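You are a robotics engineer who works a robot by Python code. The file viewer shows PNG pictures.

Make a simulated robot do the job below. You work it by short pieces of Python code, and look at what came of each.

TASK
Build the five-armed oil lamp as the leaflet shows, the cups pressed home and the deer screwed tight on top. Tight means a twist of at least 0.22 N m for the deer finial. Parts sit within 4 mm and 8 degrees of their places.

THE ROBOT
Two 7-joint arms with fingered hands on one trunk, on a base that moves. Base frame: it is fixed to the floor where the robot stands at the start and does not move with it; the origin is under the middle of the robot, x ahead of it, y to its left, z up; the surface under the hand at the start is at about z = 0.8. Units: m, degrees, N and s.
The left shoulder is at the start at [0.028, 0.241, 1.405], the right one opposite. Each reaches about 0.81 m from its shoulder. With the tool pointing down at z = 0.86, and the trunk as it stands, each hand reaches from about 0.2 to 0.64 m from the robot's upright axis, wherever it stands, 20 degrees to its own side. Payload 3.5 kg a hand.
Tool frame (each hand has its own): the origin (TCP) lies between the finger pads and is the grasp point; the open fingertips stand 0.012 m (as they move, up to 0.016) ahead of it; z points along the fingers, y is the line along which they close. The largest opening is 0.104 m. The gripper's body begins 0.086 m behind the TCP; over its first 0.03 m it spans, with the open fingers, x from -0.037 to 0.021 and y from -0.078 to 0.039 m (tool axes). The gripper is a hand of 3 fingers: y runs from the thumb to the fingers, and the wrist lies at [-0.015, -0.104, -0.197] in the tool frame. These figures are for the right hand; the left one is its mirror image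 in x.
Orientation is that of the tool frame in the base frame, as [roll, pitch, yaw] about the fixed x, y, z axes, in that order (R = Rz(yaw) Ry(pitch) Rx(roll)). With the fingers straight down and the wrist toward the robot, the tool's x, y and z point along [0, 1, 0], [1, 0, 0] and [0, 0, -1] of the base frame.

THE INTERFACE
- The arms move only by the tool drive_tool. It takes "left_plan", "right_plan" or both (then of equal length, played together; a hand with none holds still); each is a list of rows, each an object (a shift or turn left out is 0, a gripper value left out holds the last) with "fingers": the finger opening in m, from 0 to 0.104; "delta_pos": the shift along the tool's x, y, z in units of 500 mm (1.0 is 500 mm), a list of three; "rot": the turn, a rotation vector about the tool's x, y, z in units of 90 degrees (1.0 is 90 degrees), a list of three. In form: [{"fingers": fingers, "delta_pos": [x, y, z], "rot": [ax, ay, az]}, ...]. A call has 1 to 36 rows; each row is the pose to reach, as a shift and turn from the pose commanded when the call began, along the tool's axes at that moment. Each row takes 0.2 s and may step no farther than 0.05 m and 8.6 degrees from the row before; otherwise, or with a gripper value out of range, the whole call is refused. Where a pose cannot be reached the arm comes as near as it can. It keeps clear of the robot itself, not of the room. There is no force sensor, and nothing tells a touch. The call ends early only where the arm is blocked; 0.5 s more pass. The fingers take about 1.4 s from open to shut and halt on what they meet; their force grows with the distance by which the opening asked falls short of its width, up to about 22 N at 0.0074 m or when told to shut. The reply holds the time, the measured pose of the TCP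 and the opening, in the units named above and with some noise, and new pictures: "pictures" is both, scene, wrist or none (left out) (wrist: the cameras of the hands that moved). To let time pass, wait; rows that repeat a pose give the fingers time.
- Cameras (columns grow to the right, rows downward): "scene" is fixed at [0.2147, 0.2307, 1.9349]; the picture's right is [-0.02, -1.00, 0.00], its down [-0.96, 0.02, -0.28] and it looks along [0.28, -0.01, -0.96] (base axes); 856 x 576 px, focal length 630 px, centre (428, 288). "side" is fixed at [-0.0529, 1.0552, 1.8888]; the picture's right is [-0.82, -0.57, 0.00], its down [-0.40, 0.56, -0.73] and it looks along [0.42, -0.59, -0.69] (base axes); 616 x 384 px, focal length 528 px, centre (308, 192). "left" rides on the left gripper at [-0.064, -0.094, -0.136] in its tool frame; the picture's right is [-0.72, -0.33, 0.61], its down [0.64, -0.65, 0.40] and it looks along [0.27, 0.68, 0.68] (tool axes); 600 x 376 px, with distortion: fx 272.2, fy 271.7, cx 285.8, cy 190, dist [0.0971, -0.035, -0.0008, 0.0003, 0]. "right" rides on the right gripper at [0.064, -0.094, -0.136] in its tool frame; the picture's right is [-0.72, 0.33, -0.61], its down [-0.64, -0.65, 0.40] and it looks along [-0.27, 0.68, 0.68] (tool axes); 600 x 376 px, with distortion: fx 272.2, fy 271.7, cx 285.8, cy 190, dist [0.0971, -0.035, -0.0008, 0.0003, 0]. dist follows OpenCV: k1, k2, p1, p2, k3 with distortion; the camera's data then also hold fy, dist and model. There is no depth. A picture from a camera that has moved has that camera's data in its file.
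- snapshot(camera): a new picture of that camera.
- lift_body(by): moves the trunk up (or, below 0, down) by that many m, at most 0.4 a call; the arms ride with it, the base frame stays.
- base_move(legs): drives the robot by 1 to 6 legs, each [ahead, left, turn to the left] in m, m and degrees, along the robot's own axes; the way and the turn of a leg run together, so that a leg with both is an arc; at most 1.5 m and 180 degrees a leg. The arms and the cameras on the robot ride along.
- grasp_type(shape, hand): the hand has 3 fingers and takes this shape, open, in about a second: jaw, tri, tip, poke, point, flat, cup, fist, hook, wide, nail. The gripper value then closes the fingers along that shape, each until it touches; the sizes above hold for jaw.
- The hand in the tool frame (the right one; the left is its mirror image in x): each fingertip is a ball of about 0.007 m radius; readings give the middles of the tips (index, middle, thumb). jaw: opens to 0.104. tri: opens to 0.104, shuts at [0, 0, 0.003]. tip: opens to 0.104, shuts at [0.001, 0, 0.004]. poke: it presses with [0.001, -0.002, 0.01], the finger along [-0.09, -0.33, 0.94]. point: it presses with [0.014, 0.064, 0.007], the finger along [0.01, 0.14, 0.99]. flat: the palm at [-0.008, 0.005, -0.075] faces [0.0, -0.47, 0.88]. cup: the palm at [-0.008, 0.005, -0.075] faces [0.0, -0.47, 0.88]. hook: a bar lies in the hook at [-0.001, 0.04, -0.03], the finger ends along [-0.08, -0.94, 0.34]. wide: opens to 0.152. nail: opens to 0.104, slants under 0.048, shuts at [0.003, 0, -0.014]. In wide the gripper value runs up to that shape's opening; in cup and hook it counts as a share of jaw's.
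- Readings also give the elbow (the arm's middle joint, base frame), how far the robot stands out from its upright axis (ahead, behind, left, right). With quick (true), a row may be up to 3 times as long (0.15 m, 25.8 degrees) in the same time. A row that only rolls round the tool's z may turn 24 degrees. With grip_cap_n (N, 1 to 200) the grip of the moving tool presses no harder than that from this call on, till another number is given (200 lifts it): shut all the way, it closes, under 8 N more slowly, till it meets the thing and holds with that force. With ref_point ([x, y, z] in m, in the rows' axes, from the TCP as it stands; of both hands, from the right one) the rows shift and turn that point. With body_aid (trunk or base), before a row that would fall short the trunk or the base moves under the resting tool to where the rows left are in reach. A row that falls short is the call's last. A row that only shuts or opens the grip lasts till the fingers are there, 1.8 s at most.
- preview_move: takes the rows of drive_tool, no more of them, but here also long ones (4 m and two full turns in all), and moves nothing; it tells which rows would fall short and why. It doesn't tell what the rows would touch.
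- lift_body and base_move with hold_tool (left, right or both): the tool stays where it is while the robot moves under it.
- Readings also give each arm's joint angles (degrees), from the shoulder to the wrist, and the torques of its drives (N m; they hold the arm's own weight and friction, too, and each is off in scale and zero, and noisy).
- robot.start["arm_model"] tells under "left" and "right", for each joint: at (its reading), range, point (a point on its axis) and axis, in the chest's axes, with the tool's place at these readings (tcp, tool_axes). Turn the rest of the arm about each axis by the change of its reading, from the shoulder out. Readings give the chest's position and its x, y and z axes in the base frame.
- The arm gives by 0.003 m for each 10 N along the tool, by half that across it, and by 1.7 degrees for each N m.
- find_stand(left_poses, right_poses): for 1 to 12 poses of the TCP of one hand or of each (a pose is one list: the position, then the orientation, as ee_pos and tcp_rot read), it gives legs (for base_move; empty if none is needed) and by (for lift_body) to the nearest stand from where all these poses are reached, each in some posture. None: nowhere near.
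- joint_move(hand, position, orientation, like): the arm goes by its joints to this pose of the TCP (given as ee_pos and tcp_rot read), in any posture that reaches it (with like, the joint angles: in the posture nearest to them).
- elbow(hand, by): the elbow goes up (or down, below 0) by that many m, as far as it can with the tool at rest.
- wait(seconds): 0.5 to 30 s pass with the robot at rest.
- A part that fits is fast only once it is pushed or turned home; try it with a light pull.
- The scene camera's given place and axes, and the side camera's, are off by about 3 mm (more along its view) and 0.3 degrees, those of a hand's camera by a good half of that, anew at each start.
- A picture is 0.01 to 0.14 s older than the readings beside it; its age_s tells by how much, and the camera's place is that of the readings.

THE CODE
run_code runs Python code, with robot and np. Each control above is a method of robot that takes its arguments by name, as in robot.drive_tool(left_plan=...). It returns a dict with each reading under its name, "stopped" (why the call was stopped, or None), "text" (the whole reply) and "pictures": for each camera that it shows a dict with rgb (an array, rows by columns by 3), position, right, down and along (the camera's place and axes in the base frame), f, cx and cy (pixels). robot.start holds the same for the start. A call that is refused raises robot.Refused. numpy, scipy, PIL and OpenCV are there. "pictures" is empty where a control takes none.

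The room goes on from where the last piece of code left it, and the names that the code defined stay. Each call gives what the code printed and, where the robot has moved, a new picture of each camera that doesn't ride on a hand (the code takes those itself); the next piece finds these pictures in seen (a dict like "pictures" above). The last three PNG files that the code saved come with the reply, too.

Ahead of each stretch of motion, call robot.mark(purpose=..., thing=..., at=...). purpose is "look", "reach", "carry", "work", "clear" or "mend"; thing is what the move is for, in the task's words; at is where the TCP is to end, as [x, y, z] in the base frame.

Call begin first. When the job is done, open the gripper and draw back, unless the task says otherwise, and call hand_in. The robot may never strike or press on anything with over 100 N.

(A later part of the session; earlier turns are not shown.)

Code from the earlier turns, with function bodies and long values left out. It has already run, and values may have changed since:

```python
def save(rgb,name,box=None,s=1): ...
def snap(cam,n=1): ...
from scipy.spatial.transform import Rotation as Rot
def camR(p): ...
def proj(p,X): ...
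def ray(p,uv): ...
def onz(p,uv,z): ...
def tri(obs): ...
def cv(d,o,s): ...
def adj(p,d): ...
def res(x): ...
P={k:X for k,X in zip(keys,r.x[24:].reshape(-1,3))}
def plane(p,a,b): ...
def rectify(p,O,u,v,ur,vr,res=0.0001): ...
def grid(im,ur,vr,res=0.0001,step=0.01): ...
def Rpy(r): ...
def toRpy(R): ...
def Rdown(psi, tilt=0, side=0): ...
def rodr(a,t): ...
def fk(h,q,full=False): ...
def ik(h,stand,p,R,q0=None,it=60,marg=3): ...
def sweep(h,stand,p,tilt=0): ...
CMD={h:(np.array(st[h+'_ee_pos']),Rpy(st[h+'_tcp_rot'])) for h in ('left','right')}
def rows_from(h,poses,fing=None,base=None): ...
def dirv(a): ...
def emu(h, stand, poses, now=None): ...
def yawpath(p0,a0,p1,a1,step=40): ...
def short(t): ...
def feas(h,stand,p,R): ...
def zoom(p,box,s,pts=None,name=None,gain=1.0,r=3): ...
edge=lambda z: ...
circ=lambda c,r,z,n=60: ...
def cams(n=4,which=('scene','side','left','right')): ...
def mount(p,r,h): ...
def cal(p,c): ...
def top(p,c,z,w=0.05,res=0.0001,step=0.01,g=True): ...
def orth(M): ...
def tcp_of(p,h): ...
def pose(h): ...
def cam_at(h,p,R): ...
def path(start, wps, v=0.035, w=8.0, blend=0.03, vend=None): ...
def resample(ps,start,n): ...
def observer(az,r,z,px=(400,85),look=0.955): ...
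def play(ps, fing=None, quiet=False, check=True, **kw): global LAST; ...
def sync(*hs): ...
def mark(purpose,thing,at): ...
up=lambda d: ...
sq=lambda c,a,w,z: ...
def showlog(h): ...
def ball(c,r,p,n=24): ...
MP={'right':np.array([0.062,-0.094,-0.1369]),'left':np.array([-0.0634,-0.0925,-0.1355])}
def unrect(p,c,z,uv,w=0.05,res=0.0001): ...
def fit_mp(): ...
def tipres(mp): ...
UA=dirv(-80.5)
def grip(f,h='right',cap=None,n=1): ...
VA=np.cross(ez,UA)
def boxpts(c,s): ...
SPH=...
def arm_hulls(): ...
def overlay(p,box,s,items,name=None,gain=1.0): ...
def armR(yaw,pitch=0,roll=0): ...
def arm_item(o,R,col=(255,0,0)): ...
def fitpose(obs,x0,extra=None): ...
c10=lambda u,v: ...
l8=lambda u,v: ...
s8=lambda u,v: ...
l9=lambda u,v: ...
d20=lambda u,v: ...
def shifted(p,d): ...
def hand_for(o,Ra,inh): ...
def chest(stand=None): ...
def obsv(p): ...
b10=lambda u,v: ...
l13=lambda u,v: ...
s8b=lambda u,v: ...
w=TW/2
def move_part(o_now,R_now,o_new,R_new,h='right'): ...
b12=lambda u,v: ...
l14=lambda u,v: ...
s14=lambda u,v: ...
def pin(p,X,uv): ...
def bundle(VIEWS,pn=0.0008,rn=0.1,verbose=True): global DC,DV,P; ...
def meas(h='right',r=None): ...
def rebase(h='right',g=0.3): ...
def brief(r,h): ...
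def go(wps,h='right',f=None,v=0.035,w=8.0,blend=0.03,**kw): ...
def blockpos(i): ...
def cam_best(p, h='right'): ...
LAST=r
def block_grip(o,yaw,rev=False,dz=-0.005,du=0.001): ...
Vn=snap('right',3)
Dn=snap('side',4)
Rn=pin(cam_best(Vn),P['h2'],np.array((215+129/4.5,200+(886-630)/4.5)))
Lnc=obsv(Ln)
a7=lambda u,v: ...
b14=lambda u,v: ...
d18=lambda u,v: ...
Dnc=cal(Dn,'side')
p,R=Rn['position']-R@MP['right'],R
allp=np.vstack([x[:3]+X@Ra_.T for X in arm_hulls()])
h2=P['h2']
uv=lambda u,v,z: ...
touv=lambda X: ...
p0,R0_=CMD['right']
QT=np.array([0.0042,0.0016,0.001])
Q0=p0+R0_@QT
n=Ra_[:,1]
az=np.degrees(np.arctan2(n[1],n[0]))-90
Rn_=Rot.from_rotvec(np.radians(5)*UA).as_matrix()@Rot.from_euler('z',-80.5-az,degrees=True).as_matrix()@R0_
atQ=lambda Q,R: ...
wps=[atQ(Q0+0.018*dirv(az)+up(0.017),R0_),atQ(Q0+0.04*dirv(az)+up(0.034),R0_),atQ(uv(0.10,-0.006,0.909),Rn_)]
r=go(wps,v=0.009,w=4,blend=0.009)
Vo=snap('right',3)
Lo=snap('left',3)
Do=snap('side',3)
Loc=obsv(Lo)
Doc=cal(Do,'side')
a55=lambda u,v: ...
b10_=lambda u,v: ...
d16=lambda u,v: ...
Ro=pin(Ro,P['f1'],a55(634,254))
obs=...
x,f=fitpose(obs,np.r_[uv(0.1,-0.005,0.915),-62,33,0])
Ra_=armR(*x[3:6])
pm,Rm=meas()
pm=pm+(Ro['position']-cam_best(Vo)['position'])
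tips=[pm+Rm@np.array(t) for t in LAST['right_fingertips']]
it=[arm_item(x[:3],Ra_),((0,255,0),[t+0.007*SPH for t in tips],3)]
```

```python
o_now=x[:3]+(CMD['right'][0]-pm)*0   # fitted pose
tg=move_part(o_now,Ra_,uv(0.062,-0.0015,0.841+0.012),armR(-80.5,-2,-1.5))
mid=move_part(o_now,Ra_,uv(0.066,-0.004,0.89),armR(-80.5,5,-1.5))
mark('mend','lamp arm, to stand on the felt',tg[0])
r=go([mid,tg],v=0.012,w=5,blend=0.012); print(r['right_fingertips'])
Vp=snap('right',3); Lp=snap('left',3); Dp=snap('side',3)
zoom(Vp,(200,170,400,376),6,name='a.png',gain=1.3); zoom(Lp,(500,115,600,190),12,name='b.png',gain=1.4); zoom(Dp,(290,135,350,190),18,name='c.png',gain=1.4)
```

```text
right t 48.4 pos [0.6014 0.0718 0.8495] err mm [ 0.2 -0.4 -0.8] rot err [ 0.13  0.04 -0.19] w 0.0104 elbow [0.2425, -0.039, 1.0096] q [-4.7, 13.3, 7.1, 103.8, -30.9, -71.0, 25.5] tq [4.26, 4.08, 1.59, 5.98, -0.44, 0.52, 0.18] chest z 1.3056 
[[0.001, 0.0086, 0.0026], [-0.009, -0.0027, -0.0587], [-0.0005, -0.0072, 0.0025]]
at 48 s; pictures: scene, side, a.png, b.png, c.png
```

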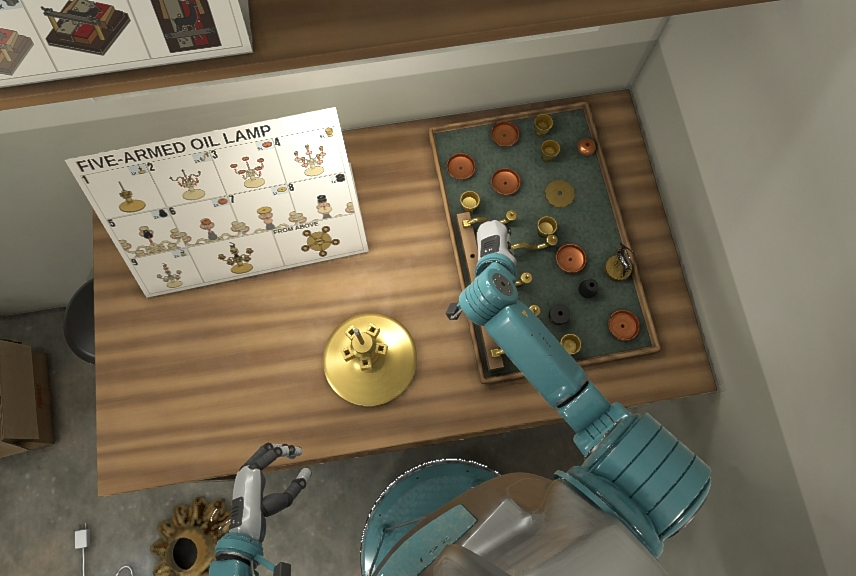

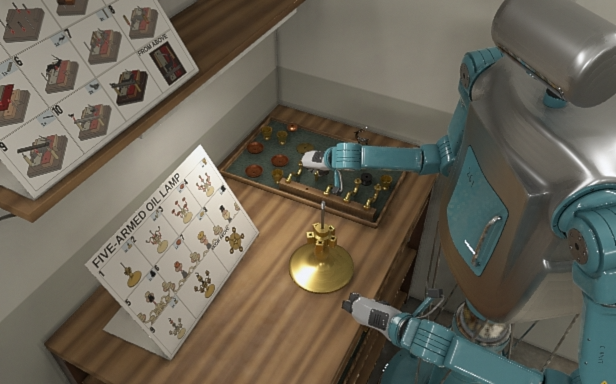

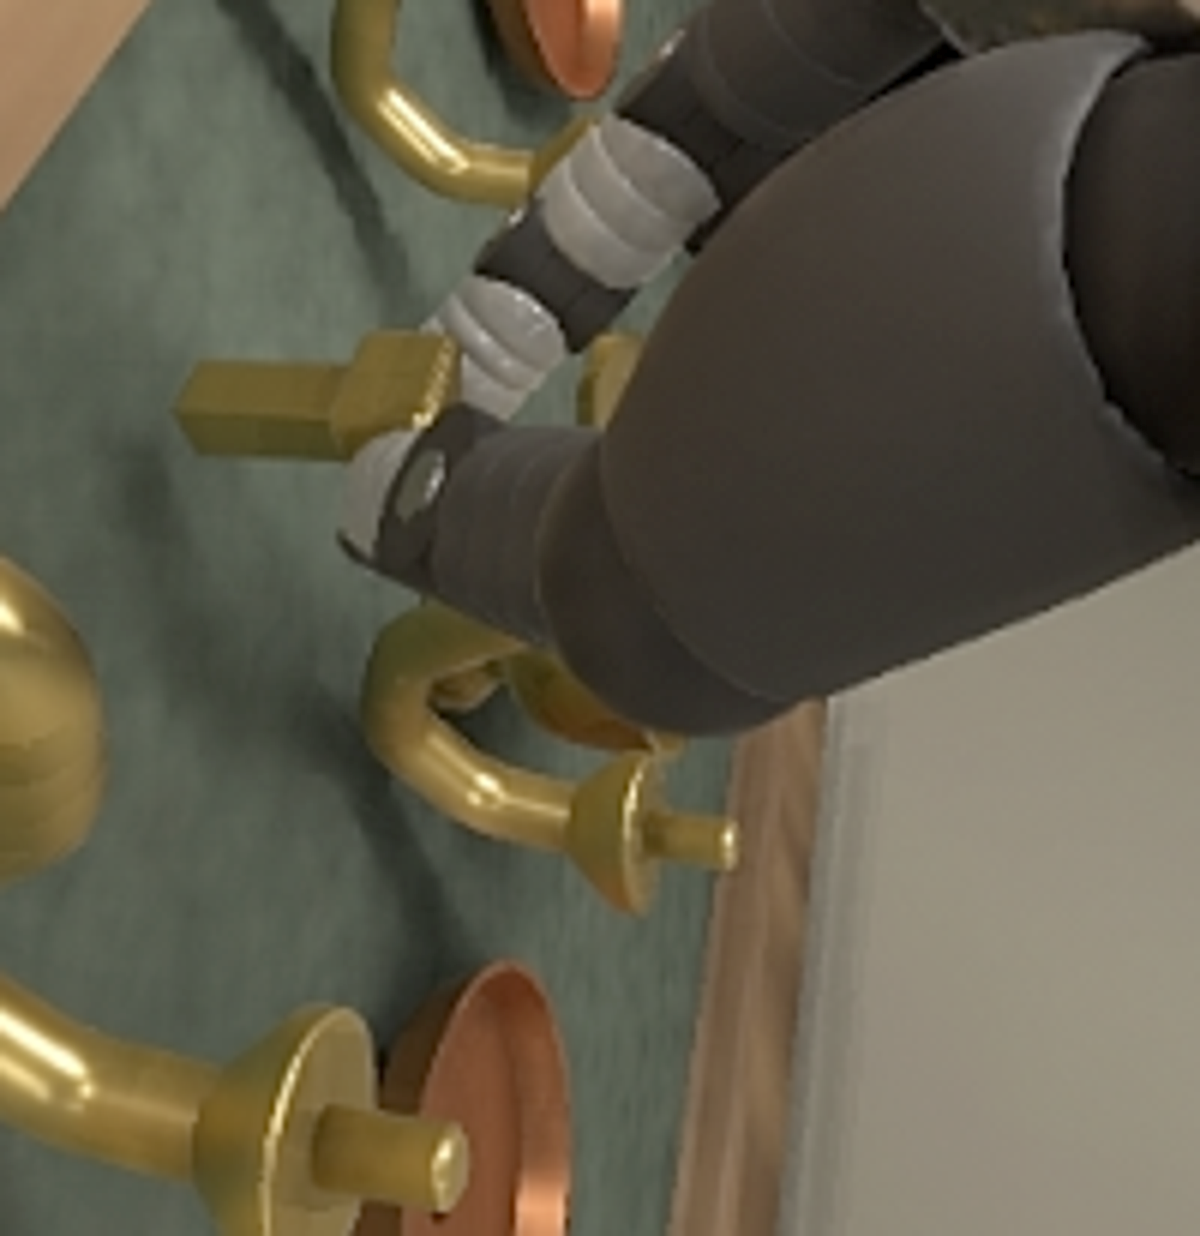

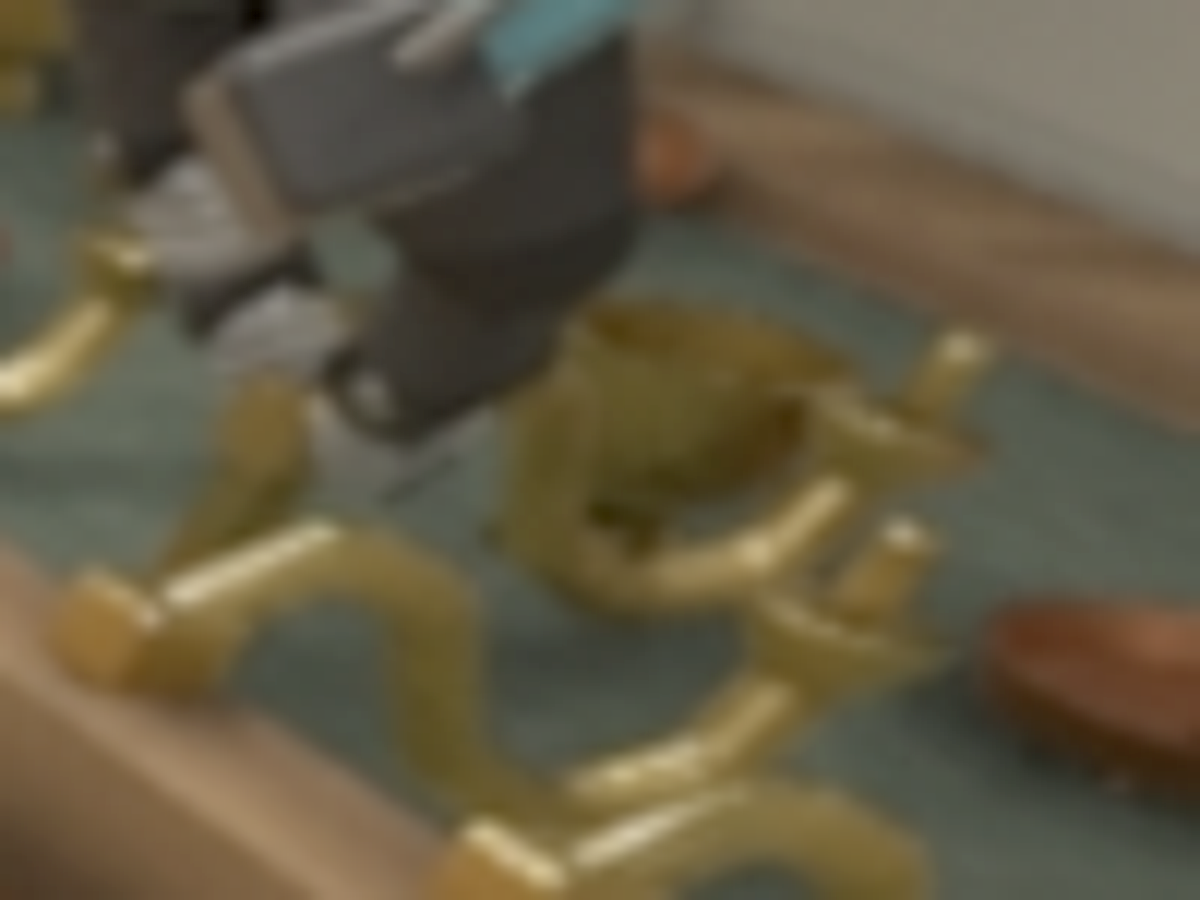

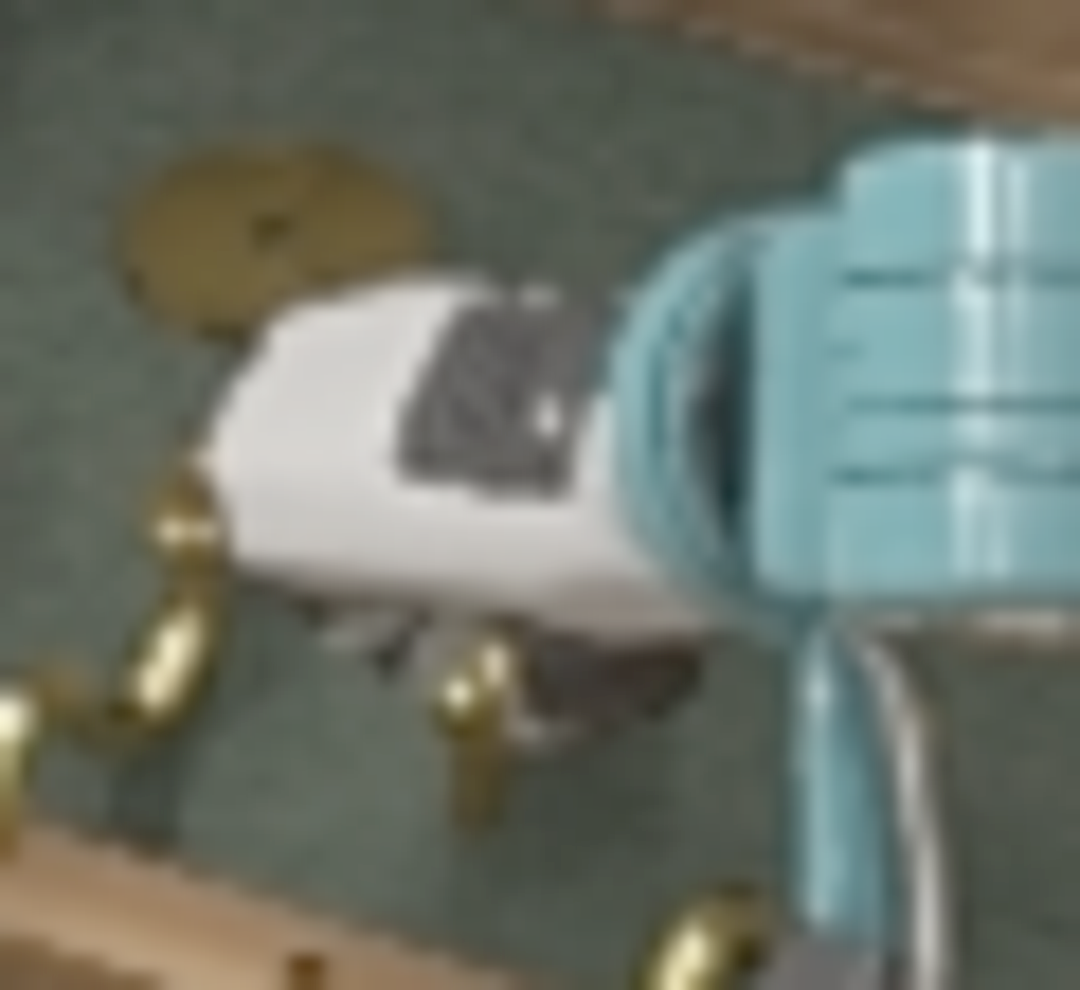

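```python
Rp=cam_best(Vp); Lpc=obsv(Lp); Sp=cal(snap('scene',3),'scene')
a6=lambda u,v:np.array((200+u/6,170+v/6)); b12_=lambda u,v:np.array((500+u/12,115+v/12))
obs=[(Rp,(-w,-w,-.031),a6(174,408),.4),(Rp,(-w,w,-.031),a6(199,360),.4),(Rp,(w,-w,-.031),a6(191,452),.5),(Rp,(-.006,.006,0),a6(458,333),1),(Rp,(-.006,.006,-.011),a6(367,330),1),(Rp,(.086,0,.011),a6(732,844),.6),(Rp,(.086,0,-.0012),a6(643,832),.6),
 (Lpc,(.086,0,.011),b12_(965,347),.5),(Lpc,(.086,0,-.0012),b12_(895,425),.7),(Lpc,(-.003,-.002,-.0055),b12_(268,425),1)]
x,f=fitpose(obs,np.r_[uv(0.062,-0.001,0.853),-80.5,0,0]); print(x,touv(x[:3]),f.round(1)); Ra_=armR(*x[3:6]); X4=x
pm,Rm=meas(); tips=[pm+Rm@np.array(t) for t in LAST['right_fingertips']]
for t in tips: print('tip in arm frame',Ra_.T@(t-x[:3])*1000)
print('arm axes in tool',Rm.T@Ra_); print('flange',touv(x[:3]+Ra_@[.086,0,0]),'trough',touv(x[:3]+Ra_@[.064,0,-.0335]),'tenon',touv(x[:3]+Ra_@[0,0,-.031]))
overlay(Rp,(215,190,345,335),8,[arm_item(x[:3],Ra_)],'a.png',1.4); overlay(Sp,(490,210,570,270),12,[arm_item(x[:3],Ra_)],'b.png',1.4)
```

```text
[  0.6017   0.0744   0.8499 -79.1456   2.4416   2.7804] [ 0.0619 -0.0021  0.8499] [-1.2  1.   0.7 -1.8  2.9  1.4 -1.1 -0.6 -1.4 -0.1  0.   1.   0.   0.9 -2.6  0.1 -0.8  0.   0.2  0.8]
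tip in arm frame [ 2.996   7.9871 -2.4357]
tip in arm frame [-20.9944  -6.8988  54.0289]
tip in arm frame [ 4.1776 -7.8397 -2.5699]
arm axes in tool [[-0.8484  0.0359 -0.5281]
 [ 0.0024  0.9979  0.064 ]
 [ 0.5293  0.053  -0.8468]]
flange [ 0.1478 -0.      0.8462] trough [0.1244 0.001  0.8137] tenon [ 0.0606 -0.0006  0.8189]
at 48 s; pictures: a.png, b.png
```

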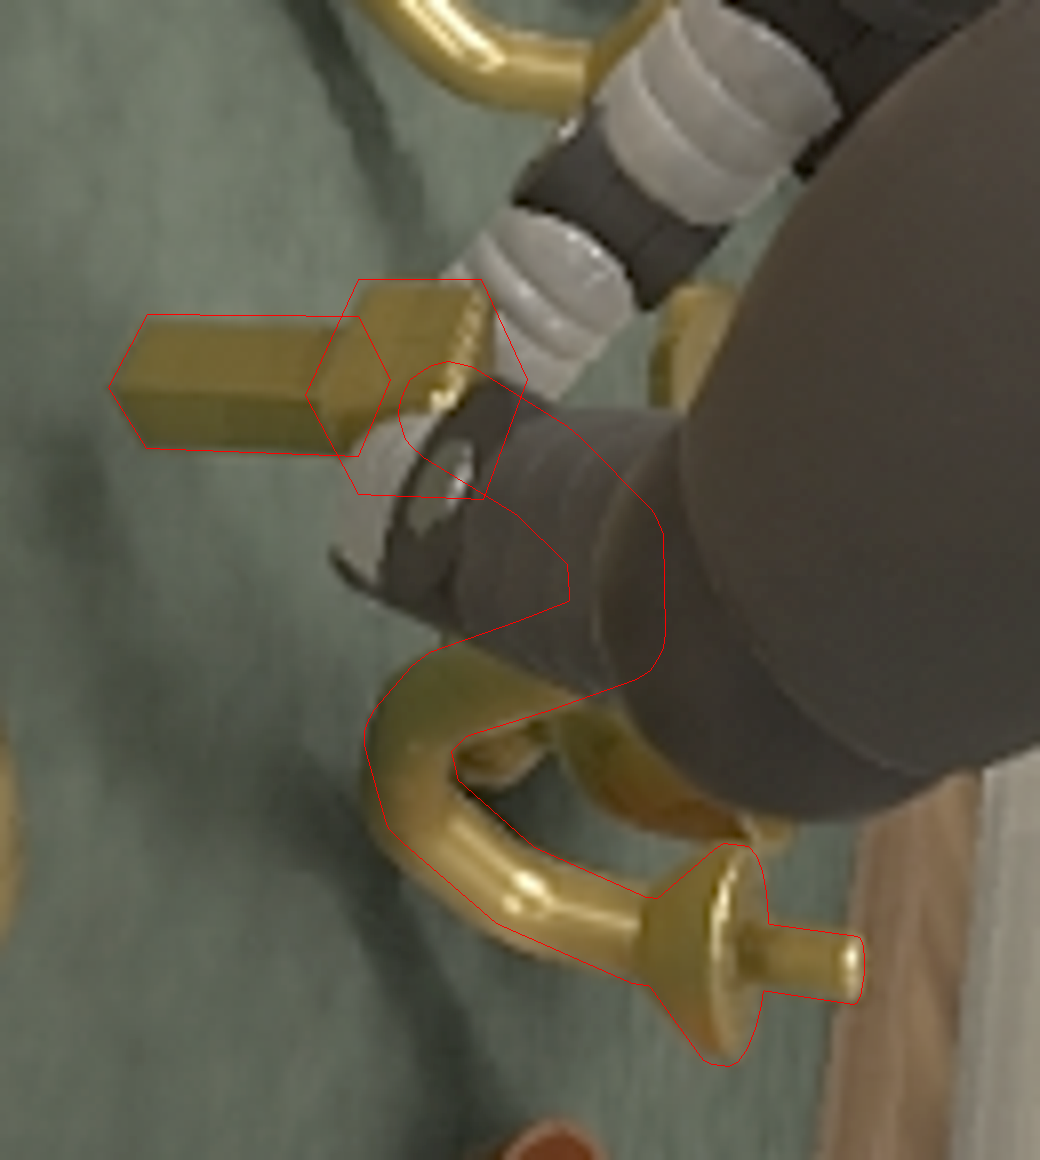

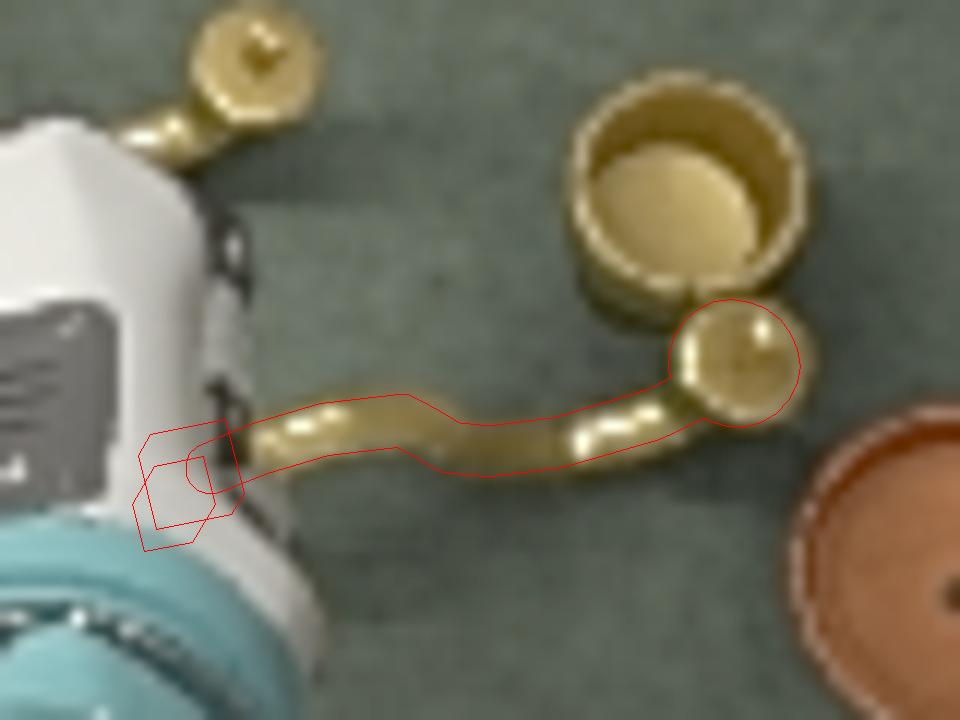

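```python
p0,R0_=CMD['right']; QT=np.array([0.0003,0.0007,0.0025]); Qn=p0+R0_@QT; print(touv(Qn),touv(x[:3]+Ra_@[.0035,0,-.0025]))
Qt=Qn-0.010*UA-0.005*VA; Qt[2]=0.840
ax=R0_[:,1]
Rs=[Rot.from_rotvec(np.radians(a)*ax).as_matrix()@R0_ for a in (0,20,39)]
print(Rs[-1],Rdown(9.5,0,6))
mark('mend','lamp arm, levelled in the pinch against the felt',Qt)
ps=[atQ(Qn-0.005*UA-0.004*VA-up(0.001),R0_),atQ(Qt+up(0.004),R0_),atQ(Qt,R0_)]+[atQ(Qt,Rot.from_rotvec(np.radians(a)*ax).as_matrix()@R0_) for a in (3,8,14,20,26,31,36,39)]
r=play({'right':ps}); print(r['right_fingertips'])
Vq=snap('right',3); Lq=snap('left',3)
p0,R0_=CMD['right']
r=play({'right':[(p0+up(z),R0_) for z in (0.003,0.007,0.010)]}); print(r['right_fingertips'])
Vr=snap('right',3); Lr=snap('left',3)
save(np.vstack([zoom(Vq,(215,200,405,340),4.5),zoom(Vr,(215,200,405,340),4.5)]),'a.png'); save(np.vstack([zoom(Lq,(495,120,595,180),10,gain=1.3),zoom(Lr,(495,120,595,180),10,gain=1.3)]),'b.png')
```

```text
[ 0.0649 -0.002   0.848 ] [ 0.0653 -0.0019  0.8472]
[[-0.2003  0.9766  0.0789]
 [ 0.9663  0.1836  0.1805]
 [ 0.1618  0.1123 -0.9804]] [[-0.1641  0.9863 -0.0173]
 [ 0.9809  0.165   0.1031]
 [ 0.1045  0.     -0.9945]]
right t 51.0 pos [0.5943 0.0794 0.8427] err mm [-0.5 -0.2  0.3] rot err [-0.19 -0.08 -0.25] w 0.0105 elbow [0.2303, -0.11, 1.032] q [-17.0, 20.5, 22.4, 105.8, 19.0, -48.8, 23.1] tq [1.42, 5.91, 2.8, 5.02, 0.09, 0.69, 0.18] chest z 1.3056 
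[[0.0019, 0.0083, 0.0029], [-0.009, -0.0027, -0.0587], [0.0016, -0.0081, 0.0008]]
right t 51.9 pos [0.596  0.0801 0.853 ] err mm [1.2 0.4 0.7] rot err [-0.16 -0.08 -0.27] w 0.0105 elbow [0.2313, -0.1121, 1.0338] q [-17.0, 20.9, 22.9, 107.7, 19.1, -50.9, 23.7] tq [2.79, 6.96, 2.64, 5.75, 0.12, 0.73, 0.22] chest z 1.3056 
[[0.0019, 0.0083, 0.0029], [-0.009, -0.0027, -0.0587], [0.0013, -0.0084, 0.0005]]
at 52 s; pictures: scene, side, a.png, b.png
```

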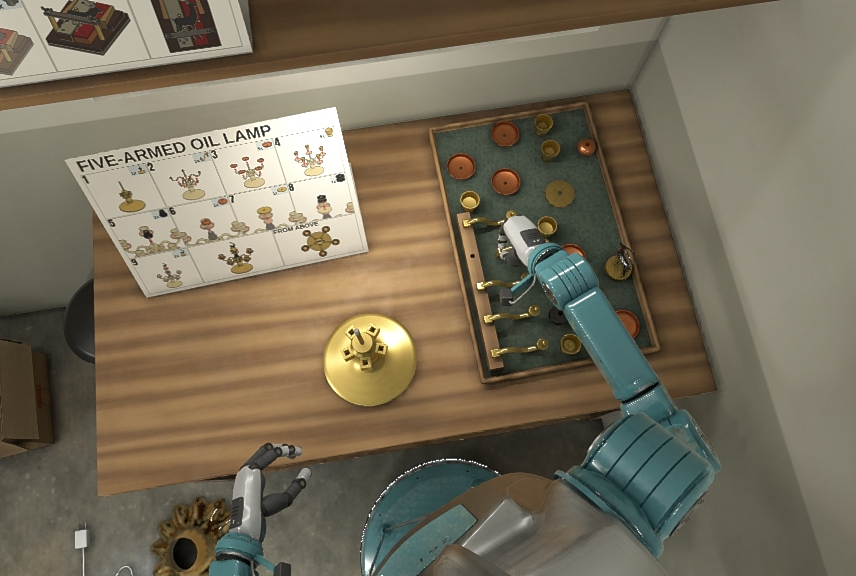

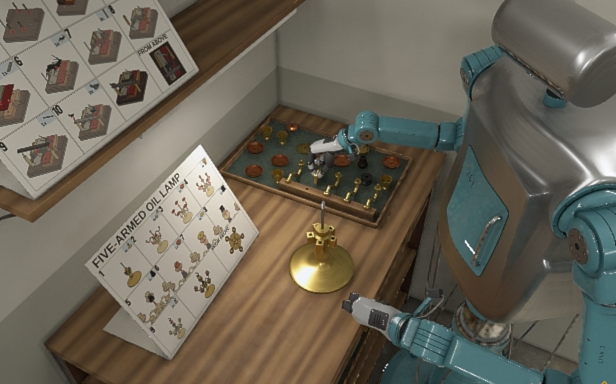

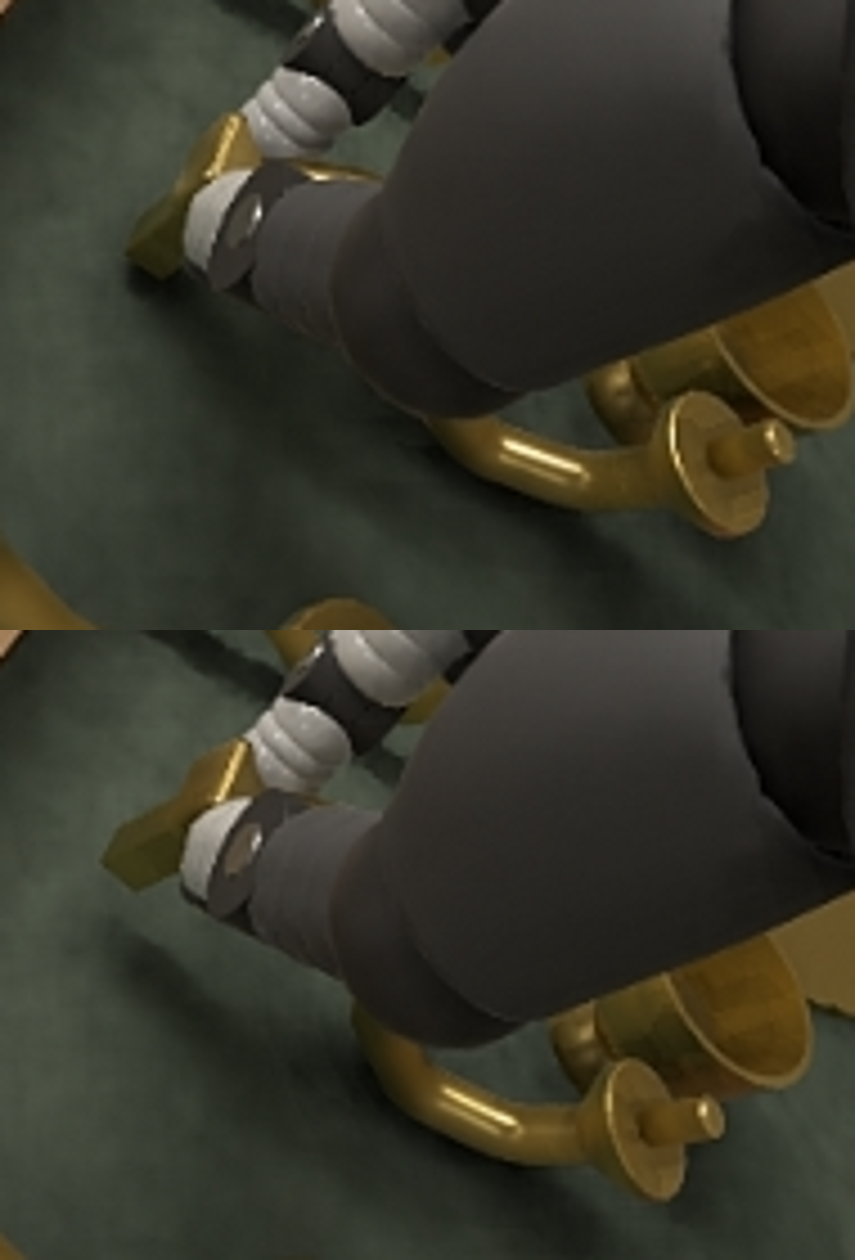

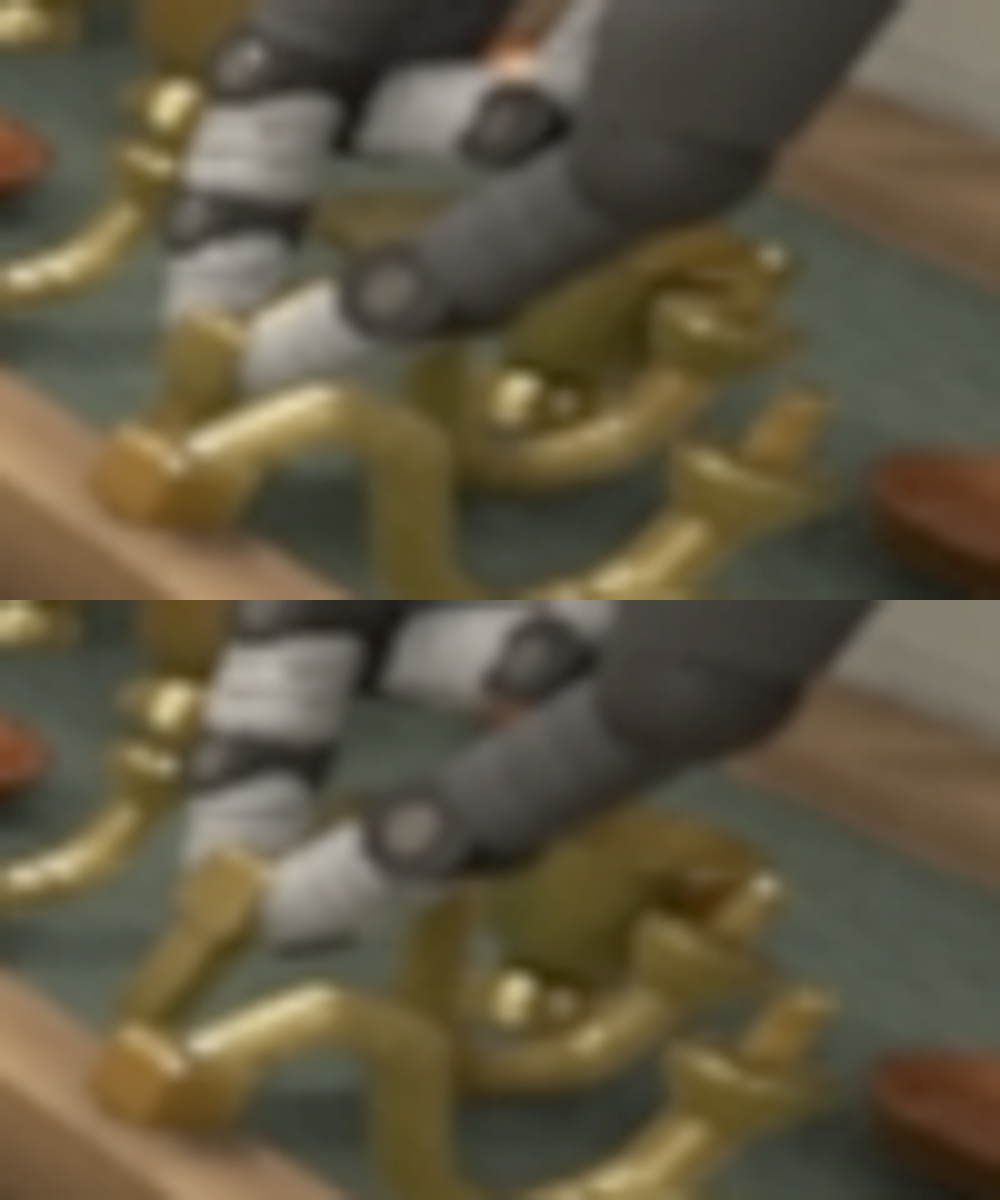

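```python
Rr=cam_best(Vr); Lrc=obsv(Lr); Sr=cal(snap('scene',3),'scene'); Dr=cal(snap('side',3),'side')
a45=lambda u,v:np.array((215+u/4.5,200+(v-630)/4.5)); bb_=lambda u,v:np.array((495+u/10,120+(v-600)/10))
obs=[(Rr,(-w,-w,-.031),a45(102,860),.5),(Rr,(w,-w,-.031),a45(136,890),.5),(Rr,(-w,w,-.031),a45(122,826),1),(Rr,(-.006,.006,0),a45(250,738),1),(Rr,(.086,0,.011),a45(710,1117),.5),(Rr,(.086,0,-.0012),a45(645,1128),.6),
 (Lrc,(.086,0,.011),bb_(765,885),.5),(Lrc,(.086,0,-.0012),bb_(705,950),.8),(Lrc,(-.003,-.002,-.0055),bb_(220,895),1)]
x,f=fitpose(obs,np.r_[uv(0.052,-0.007,0.853),-80.5,9,0]); print(x,touv(x[:3]),f.round(1)); Ra_=armR(*x[3:6]); X5=x
print('flange',touv(x[:3]+Ra_@[.086,0,0]),'trough',touv(x[:3]+Ra_@[.067,0,-.0335]),'tenon',touv(x[:3]+Ra_@[0,0,-.031]))
overlay(Rr,(215,200,405,340),6,[arm_item(x[:3],Ra_),((0,255,255),[circ(P['c4'],.0185,P['c4'][2])],1)],'a.png',1.4); overlay(Lrc,(495,120,595,180),12,[arm_item(x[:3],Ra_)],'b.png',1.4);overlay(Dr,(290,135,350,190),18,[arm_item(x[:3],Ra_)],'c.png',1.4)
```

```text
[  0.5964   0.0848   0.8549 -78.5902  10.7519   2.4413] [ 0.0507 -0.0055  0.8549] [-0.3  0.4  1.6  0.5  0.1 -1.1 -2.3 -1.4  0.3  0.1 -0.4  0.5 -0.8  0.2 -0.3 -0.1  1.5 -0.4]
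flange [ 0.1352 -0.0027  0.8388] trough [ 0.1102 -0.0021  0.8095] tenon [ 0.0449 -0.0044  0.8245]
at 52 s; pictures: a.png, b.png, c.png
```

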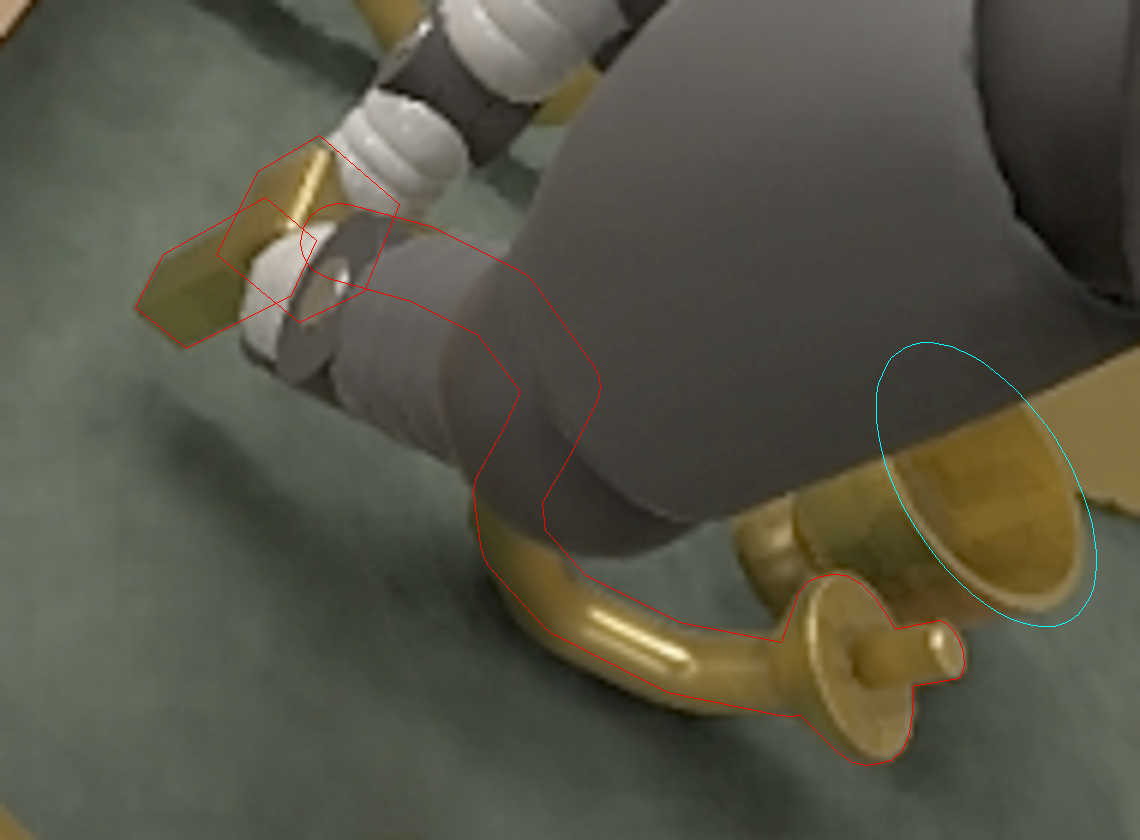

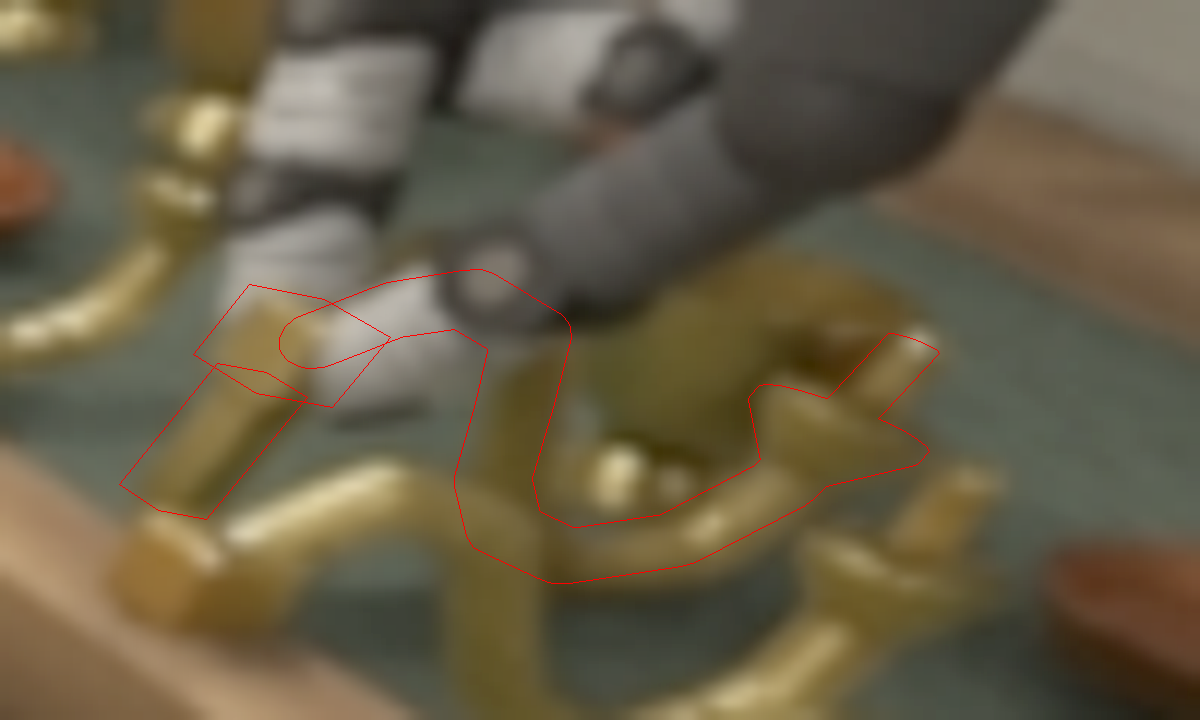

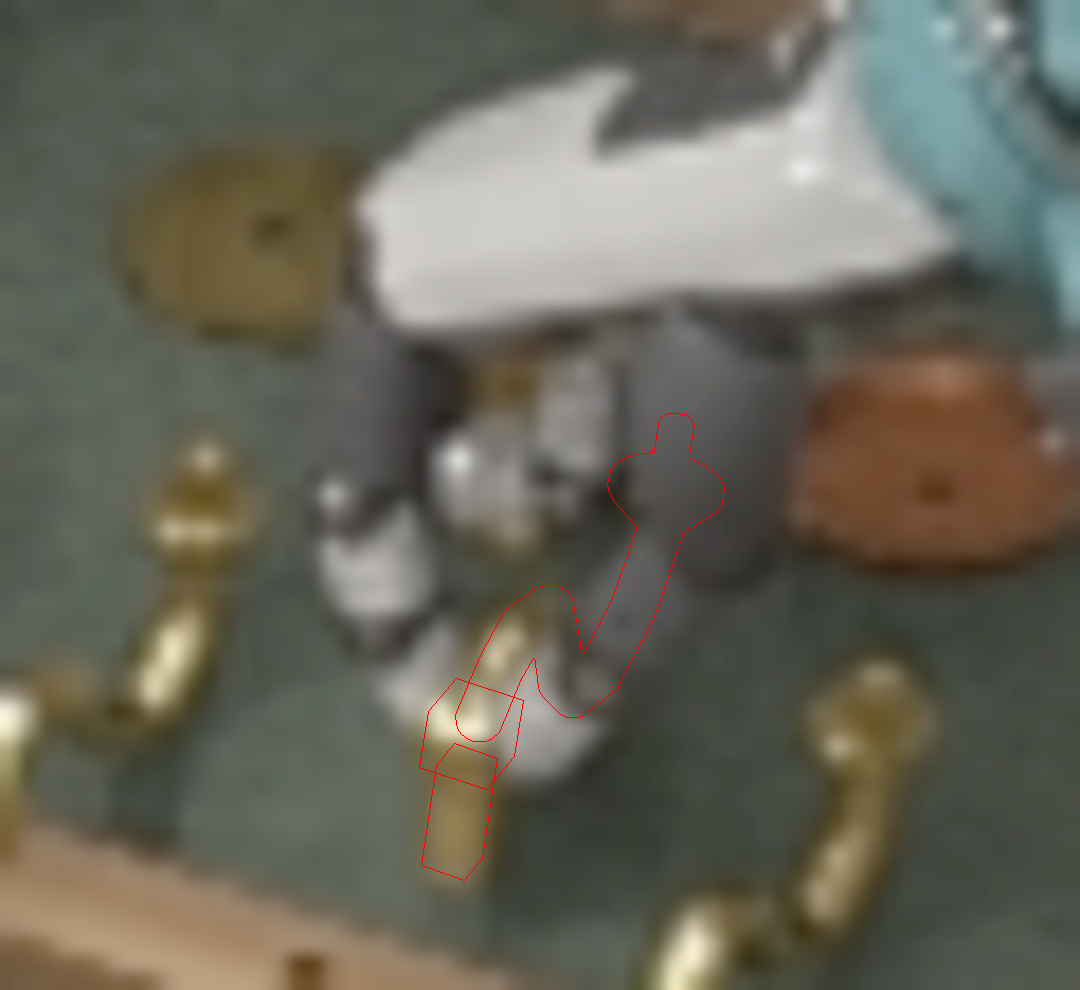

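```python
p0,R0_=CMD['right']; Qn=p0+R0_@QT; Qa=x[:3]+Ra_@[.0035,0,-.0025]
Qt=Qn+(uv(0.0625,-0.0005,0.8095+0.031-0.0025)-Qa)
R1_=Rot.from_rotvec(np.radians(-5)*UA).as_matrix()@Rot.from_euler('z',-1.5,degrees=True).as_matrix()@R0_
mark('mend','lamp arm, stood on the felt',Qt)
r=go([atQ(Qt,R1_)],v=0.005,w=2,blend=0.004); print(r['right_fingertips'])
r=grip(0.0,cap=6,n=3)
Vs=snap('right',3); Ls=snap('left',3); Ds=snap('side',3)
zoom(Vs,(215,200,405,340),6,name='a.png',gain=1.4); zoom(Ls,(495,120,595,180),12,name='b.png',gain=1.4); zoom(Ds,(290,135,350,190),18,name='c.png',gain=1.4)
```

```text
right t 53.6 pos [0.6022 0.0716 0.8391] err mm [ 1.  -0.2  0.5] rot err [-0.02 -0.05  0.01] w 0.0105 elbow [0.2476, -0.1127, 1.0382] q [-14.3, 23.4, 22.5, 102.9, 22.2, -54.5, 23.7] tq [2.57, 6.49, 2.6, 5.01, 0.07, 0.51, 0.18] chest z 1.3056 
[[0.0009, 0.0085, 0.0017], [-0.009, -0.0027, -0.0587], [0.0037, -0.0079, 0.0011]]
right t 54.7 pos [0.602  0.0719 0.8391] err mm [0.7 0.  0.5] rot err [ 0.07 -0.03 -0.  ] w 0.0126 elbow [0.2503, -0.1107, 1.0376] q [-14.3, 23.3, 22.5, 103.0, 22.2, -54.5, 23.7] tq [2.35, 6.87, 2.79, 4.84, -0.01, 0.58, 0.16] chest z 1.3056 
tips [[0.0012, 0.0083, 0.0021], [-0.009, -0.0027, -0.0587], [0.0007, -0.0101, 0.0023]]
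at 55 s; pictures: scene, side, a.png, b.png, c.png
```

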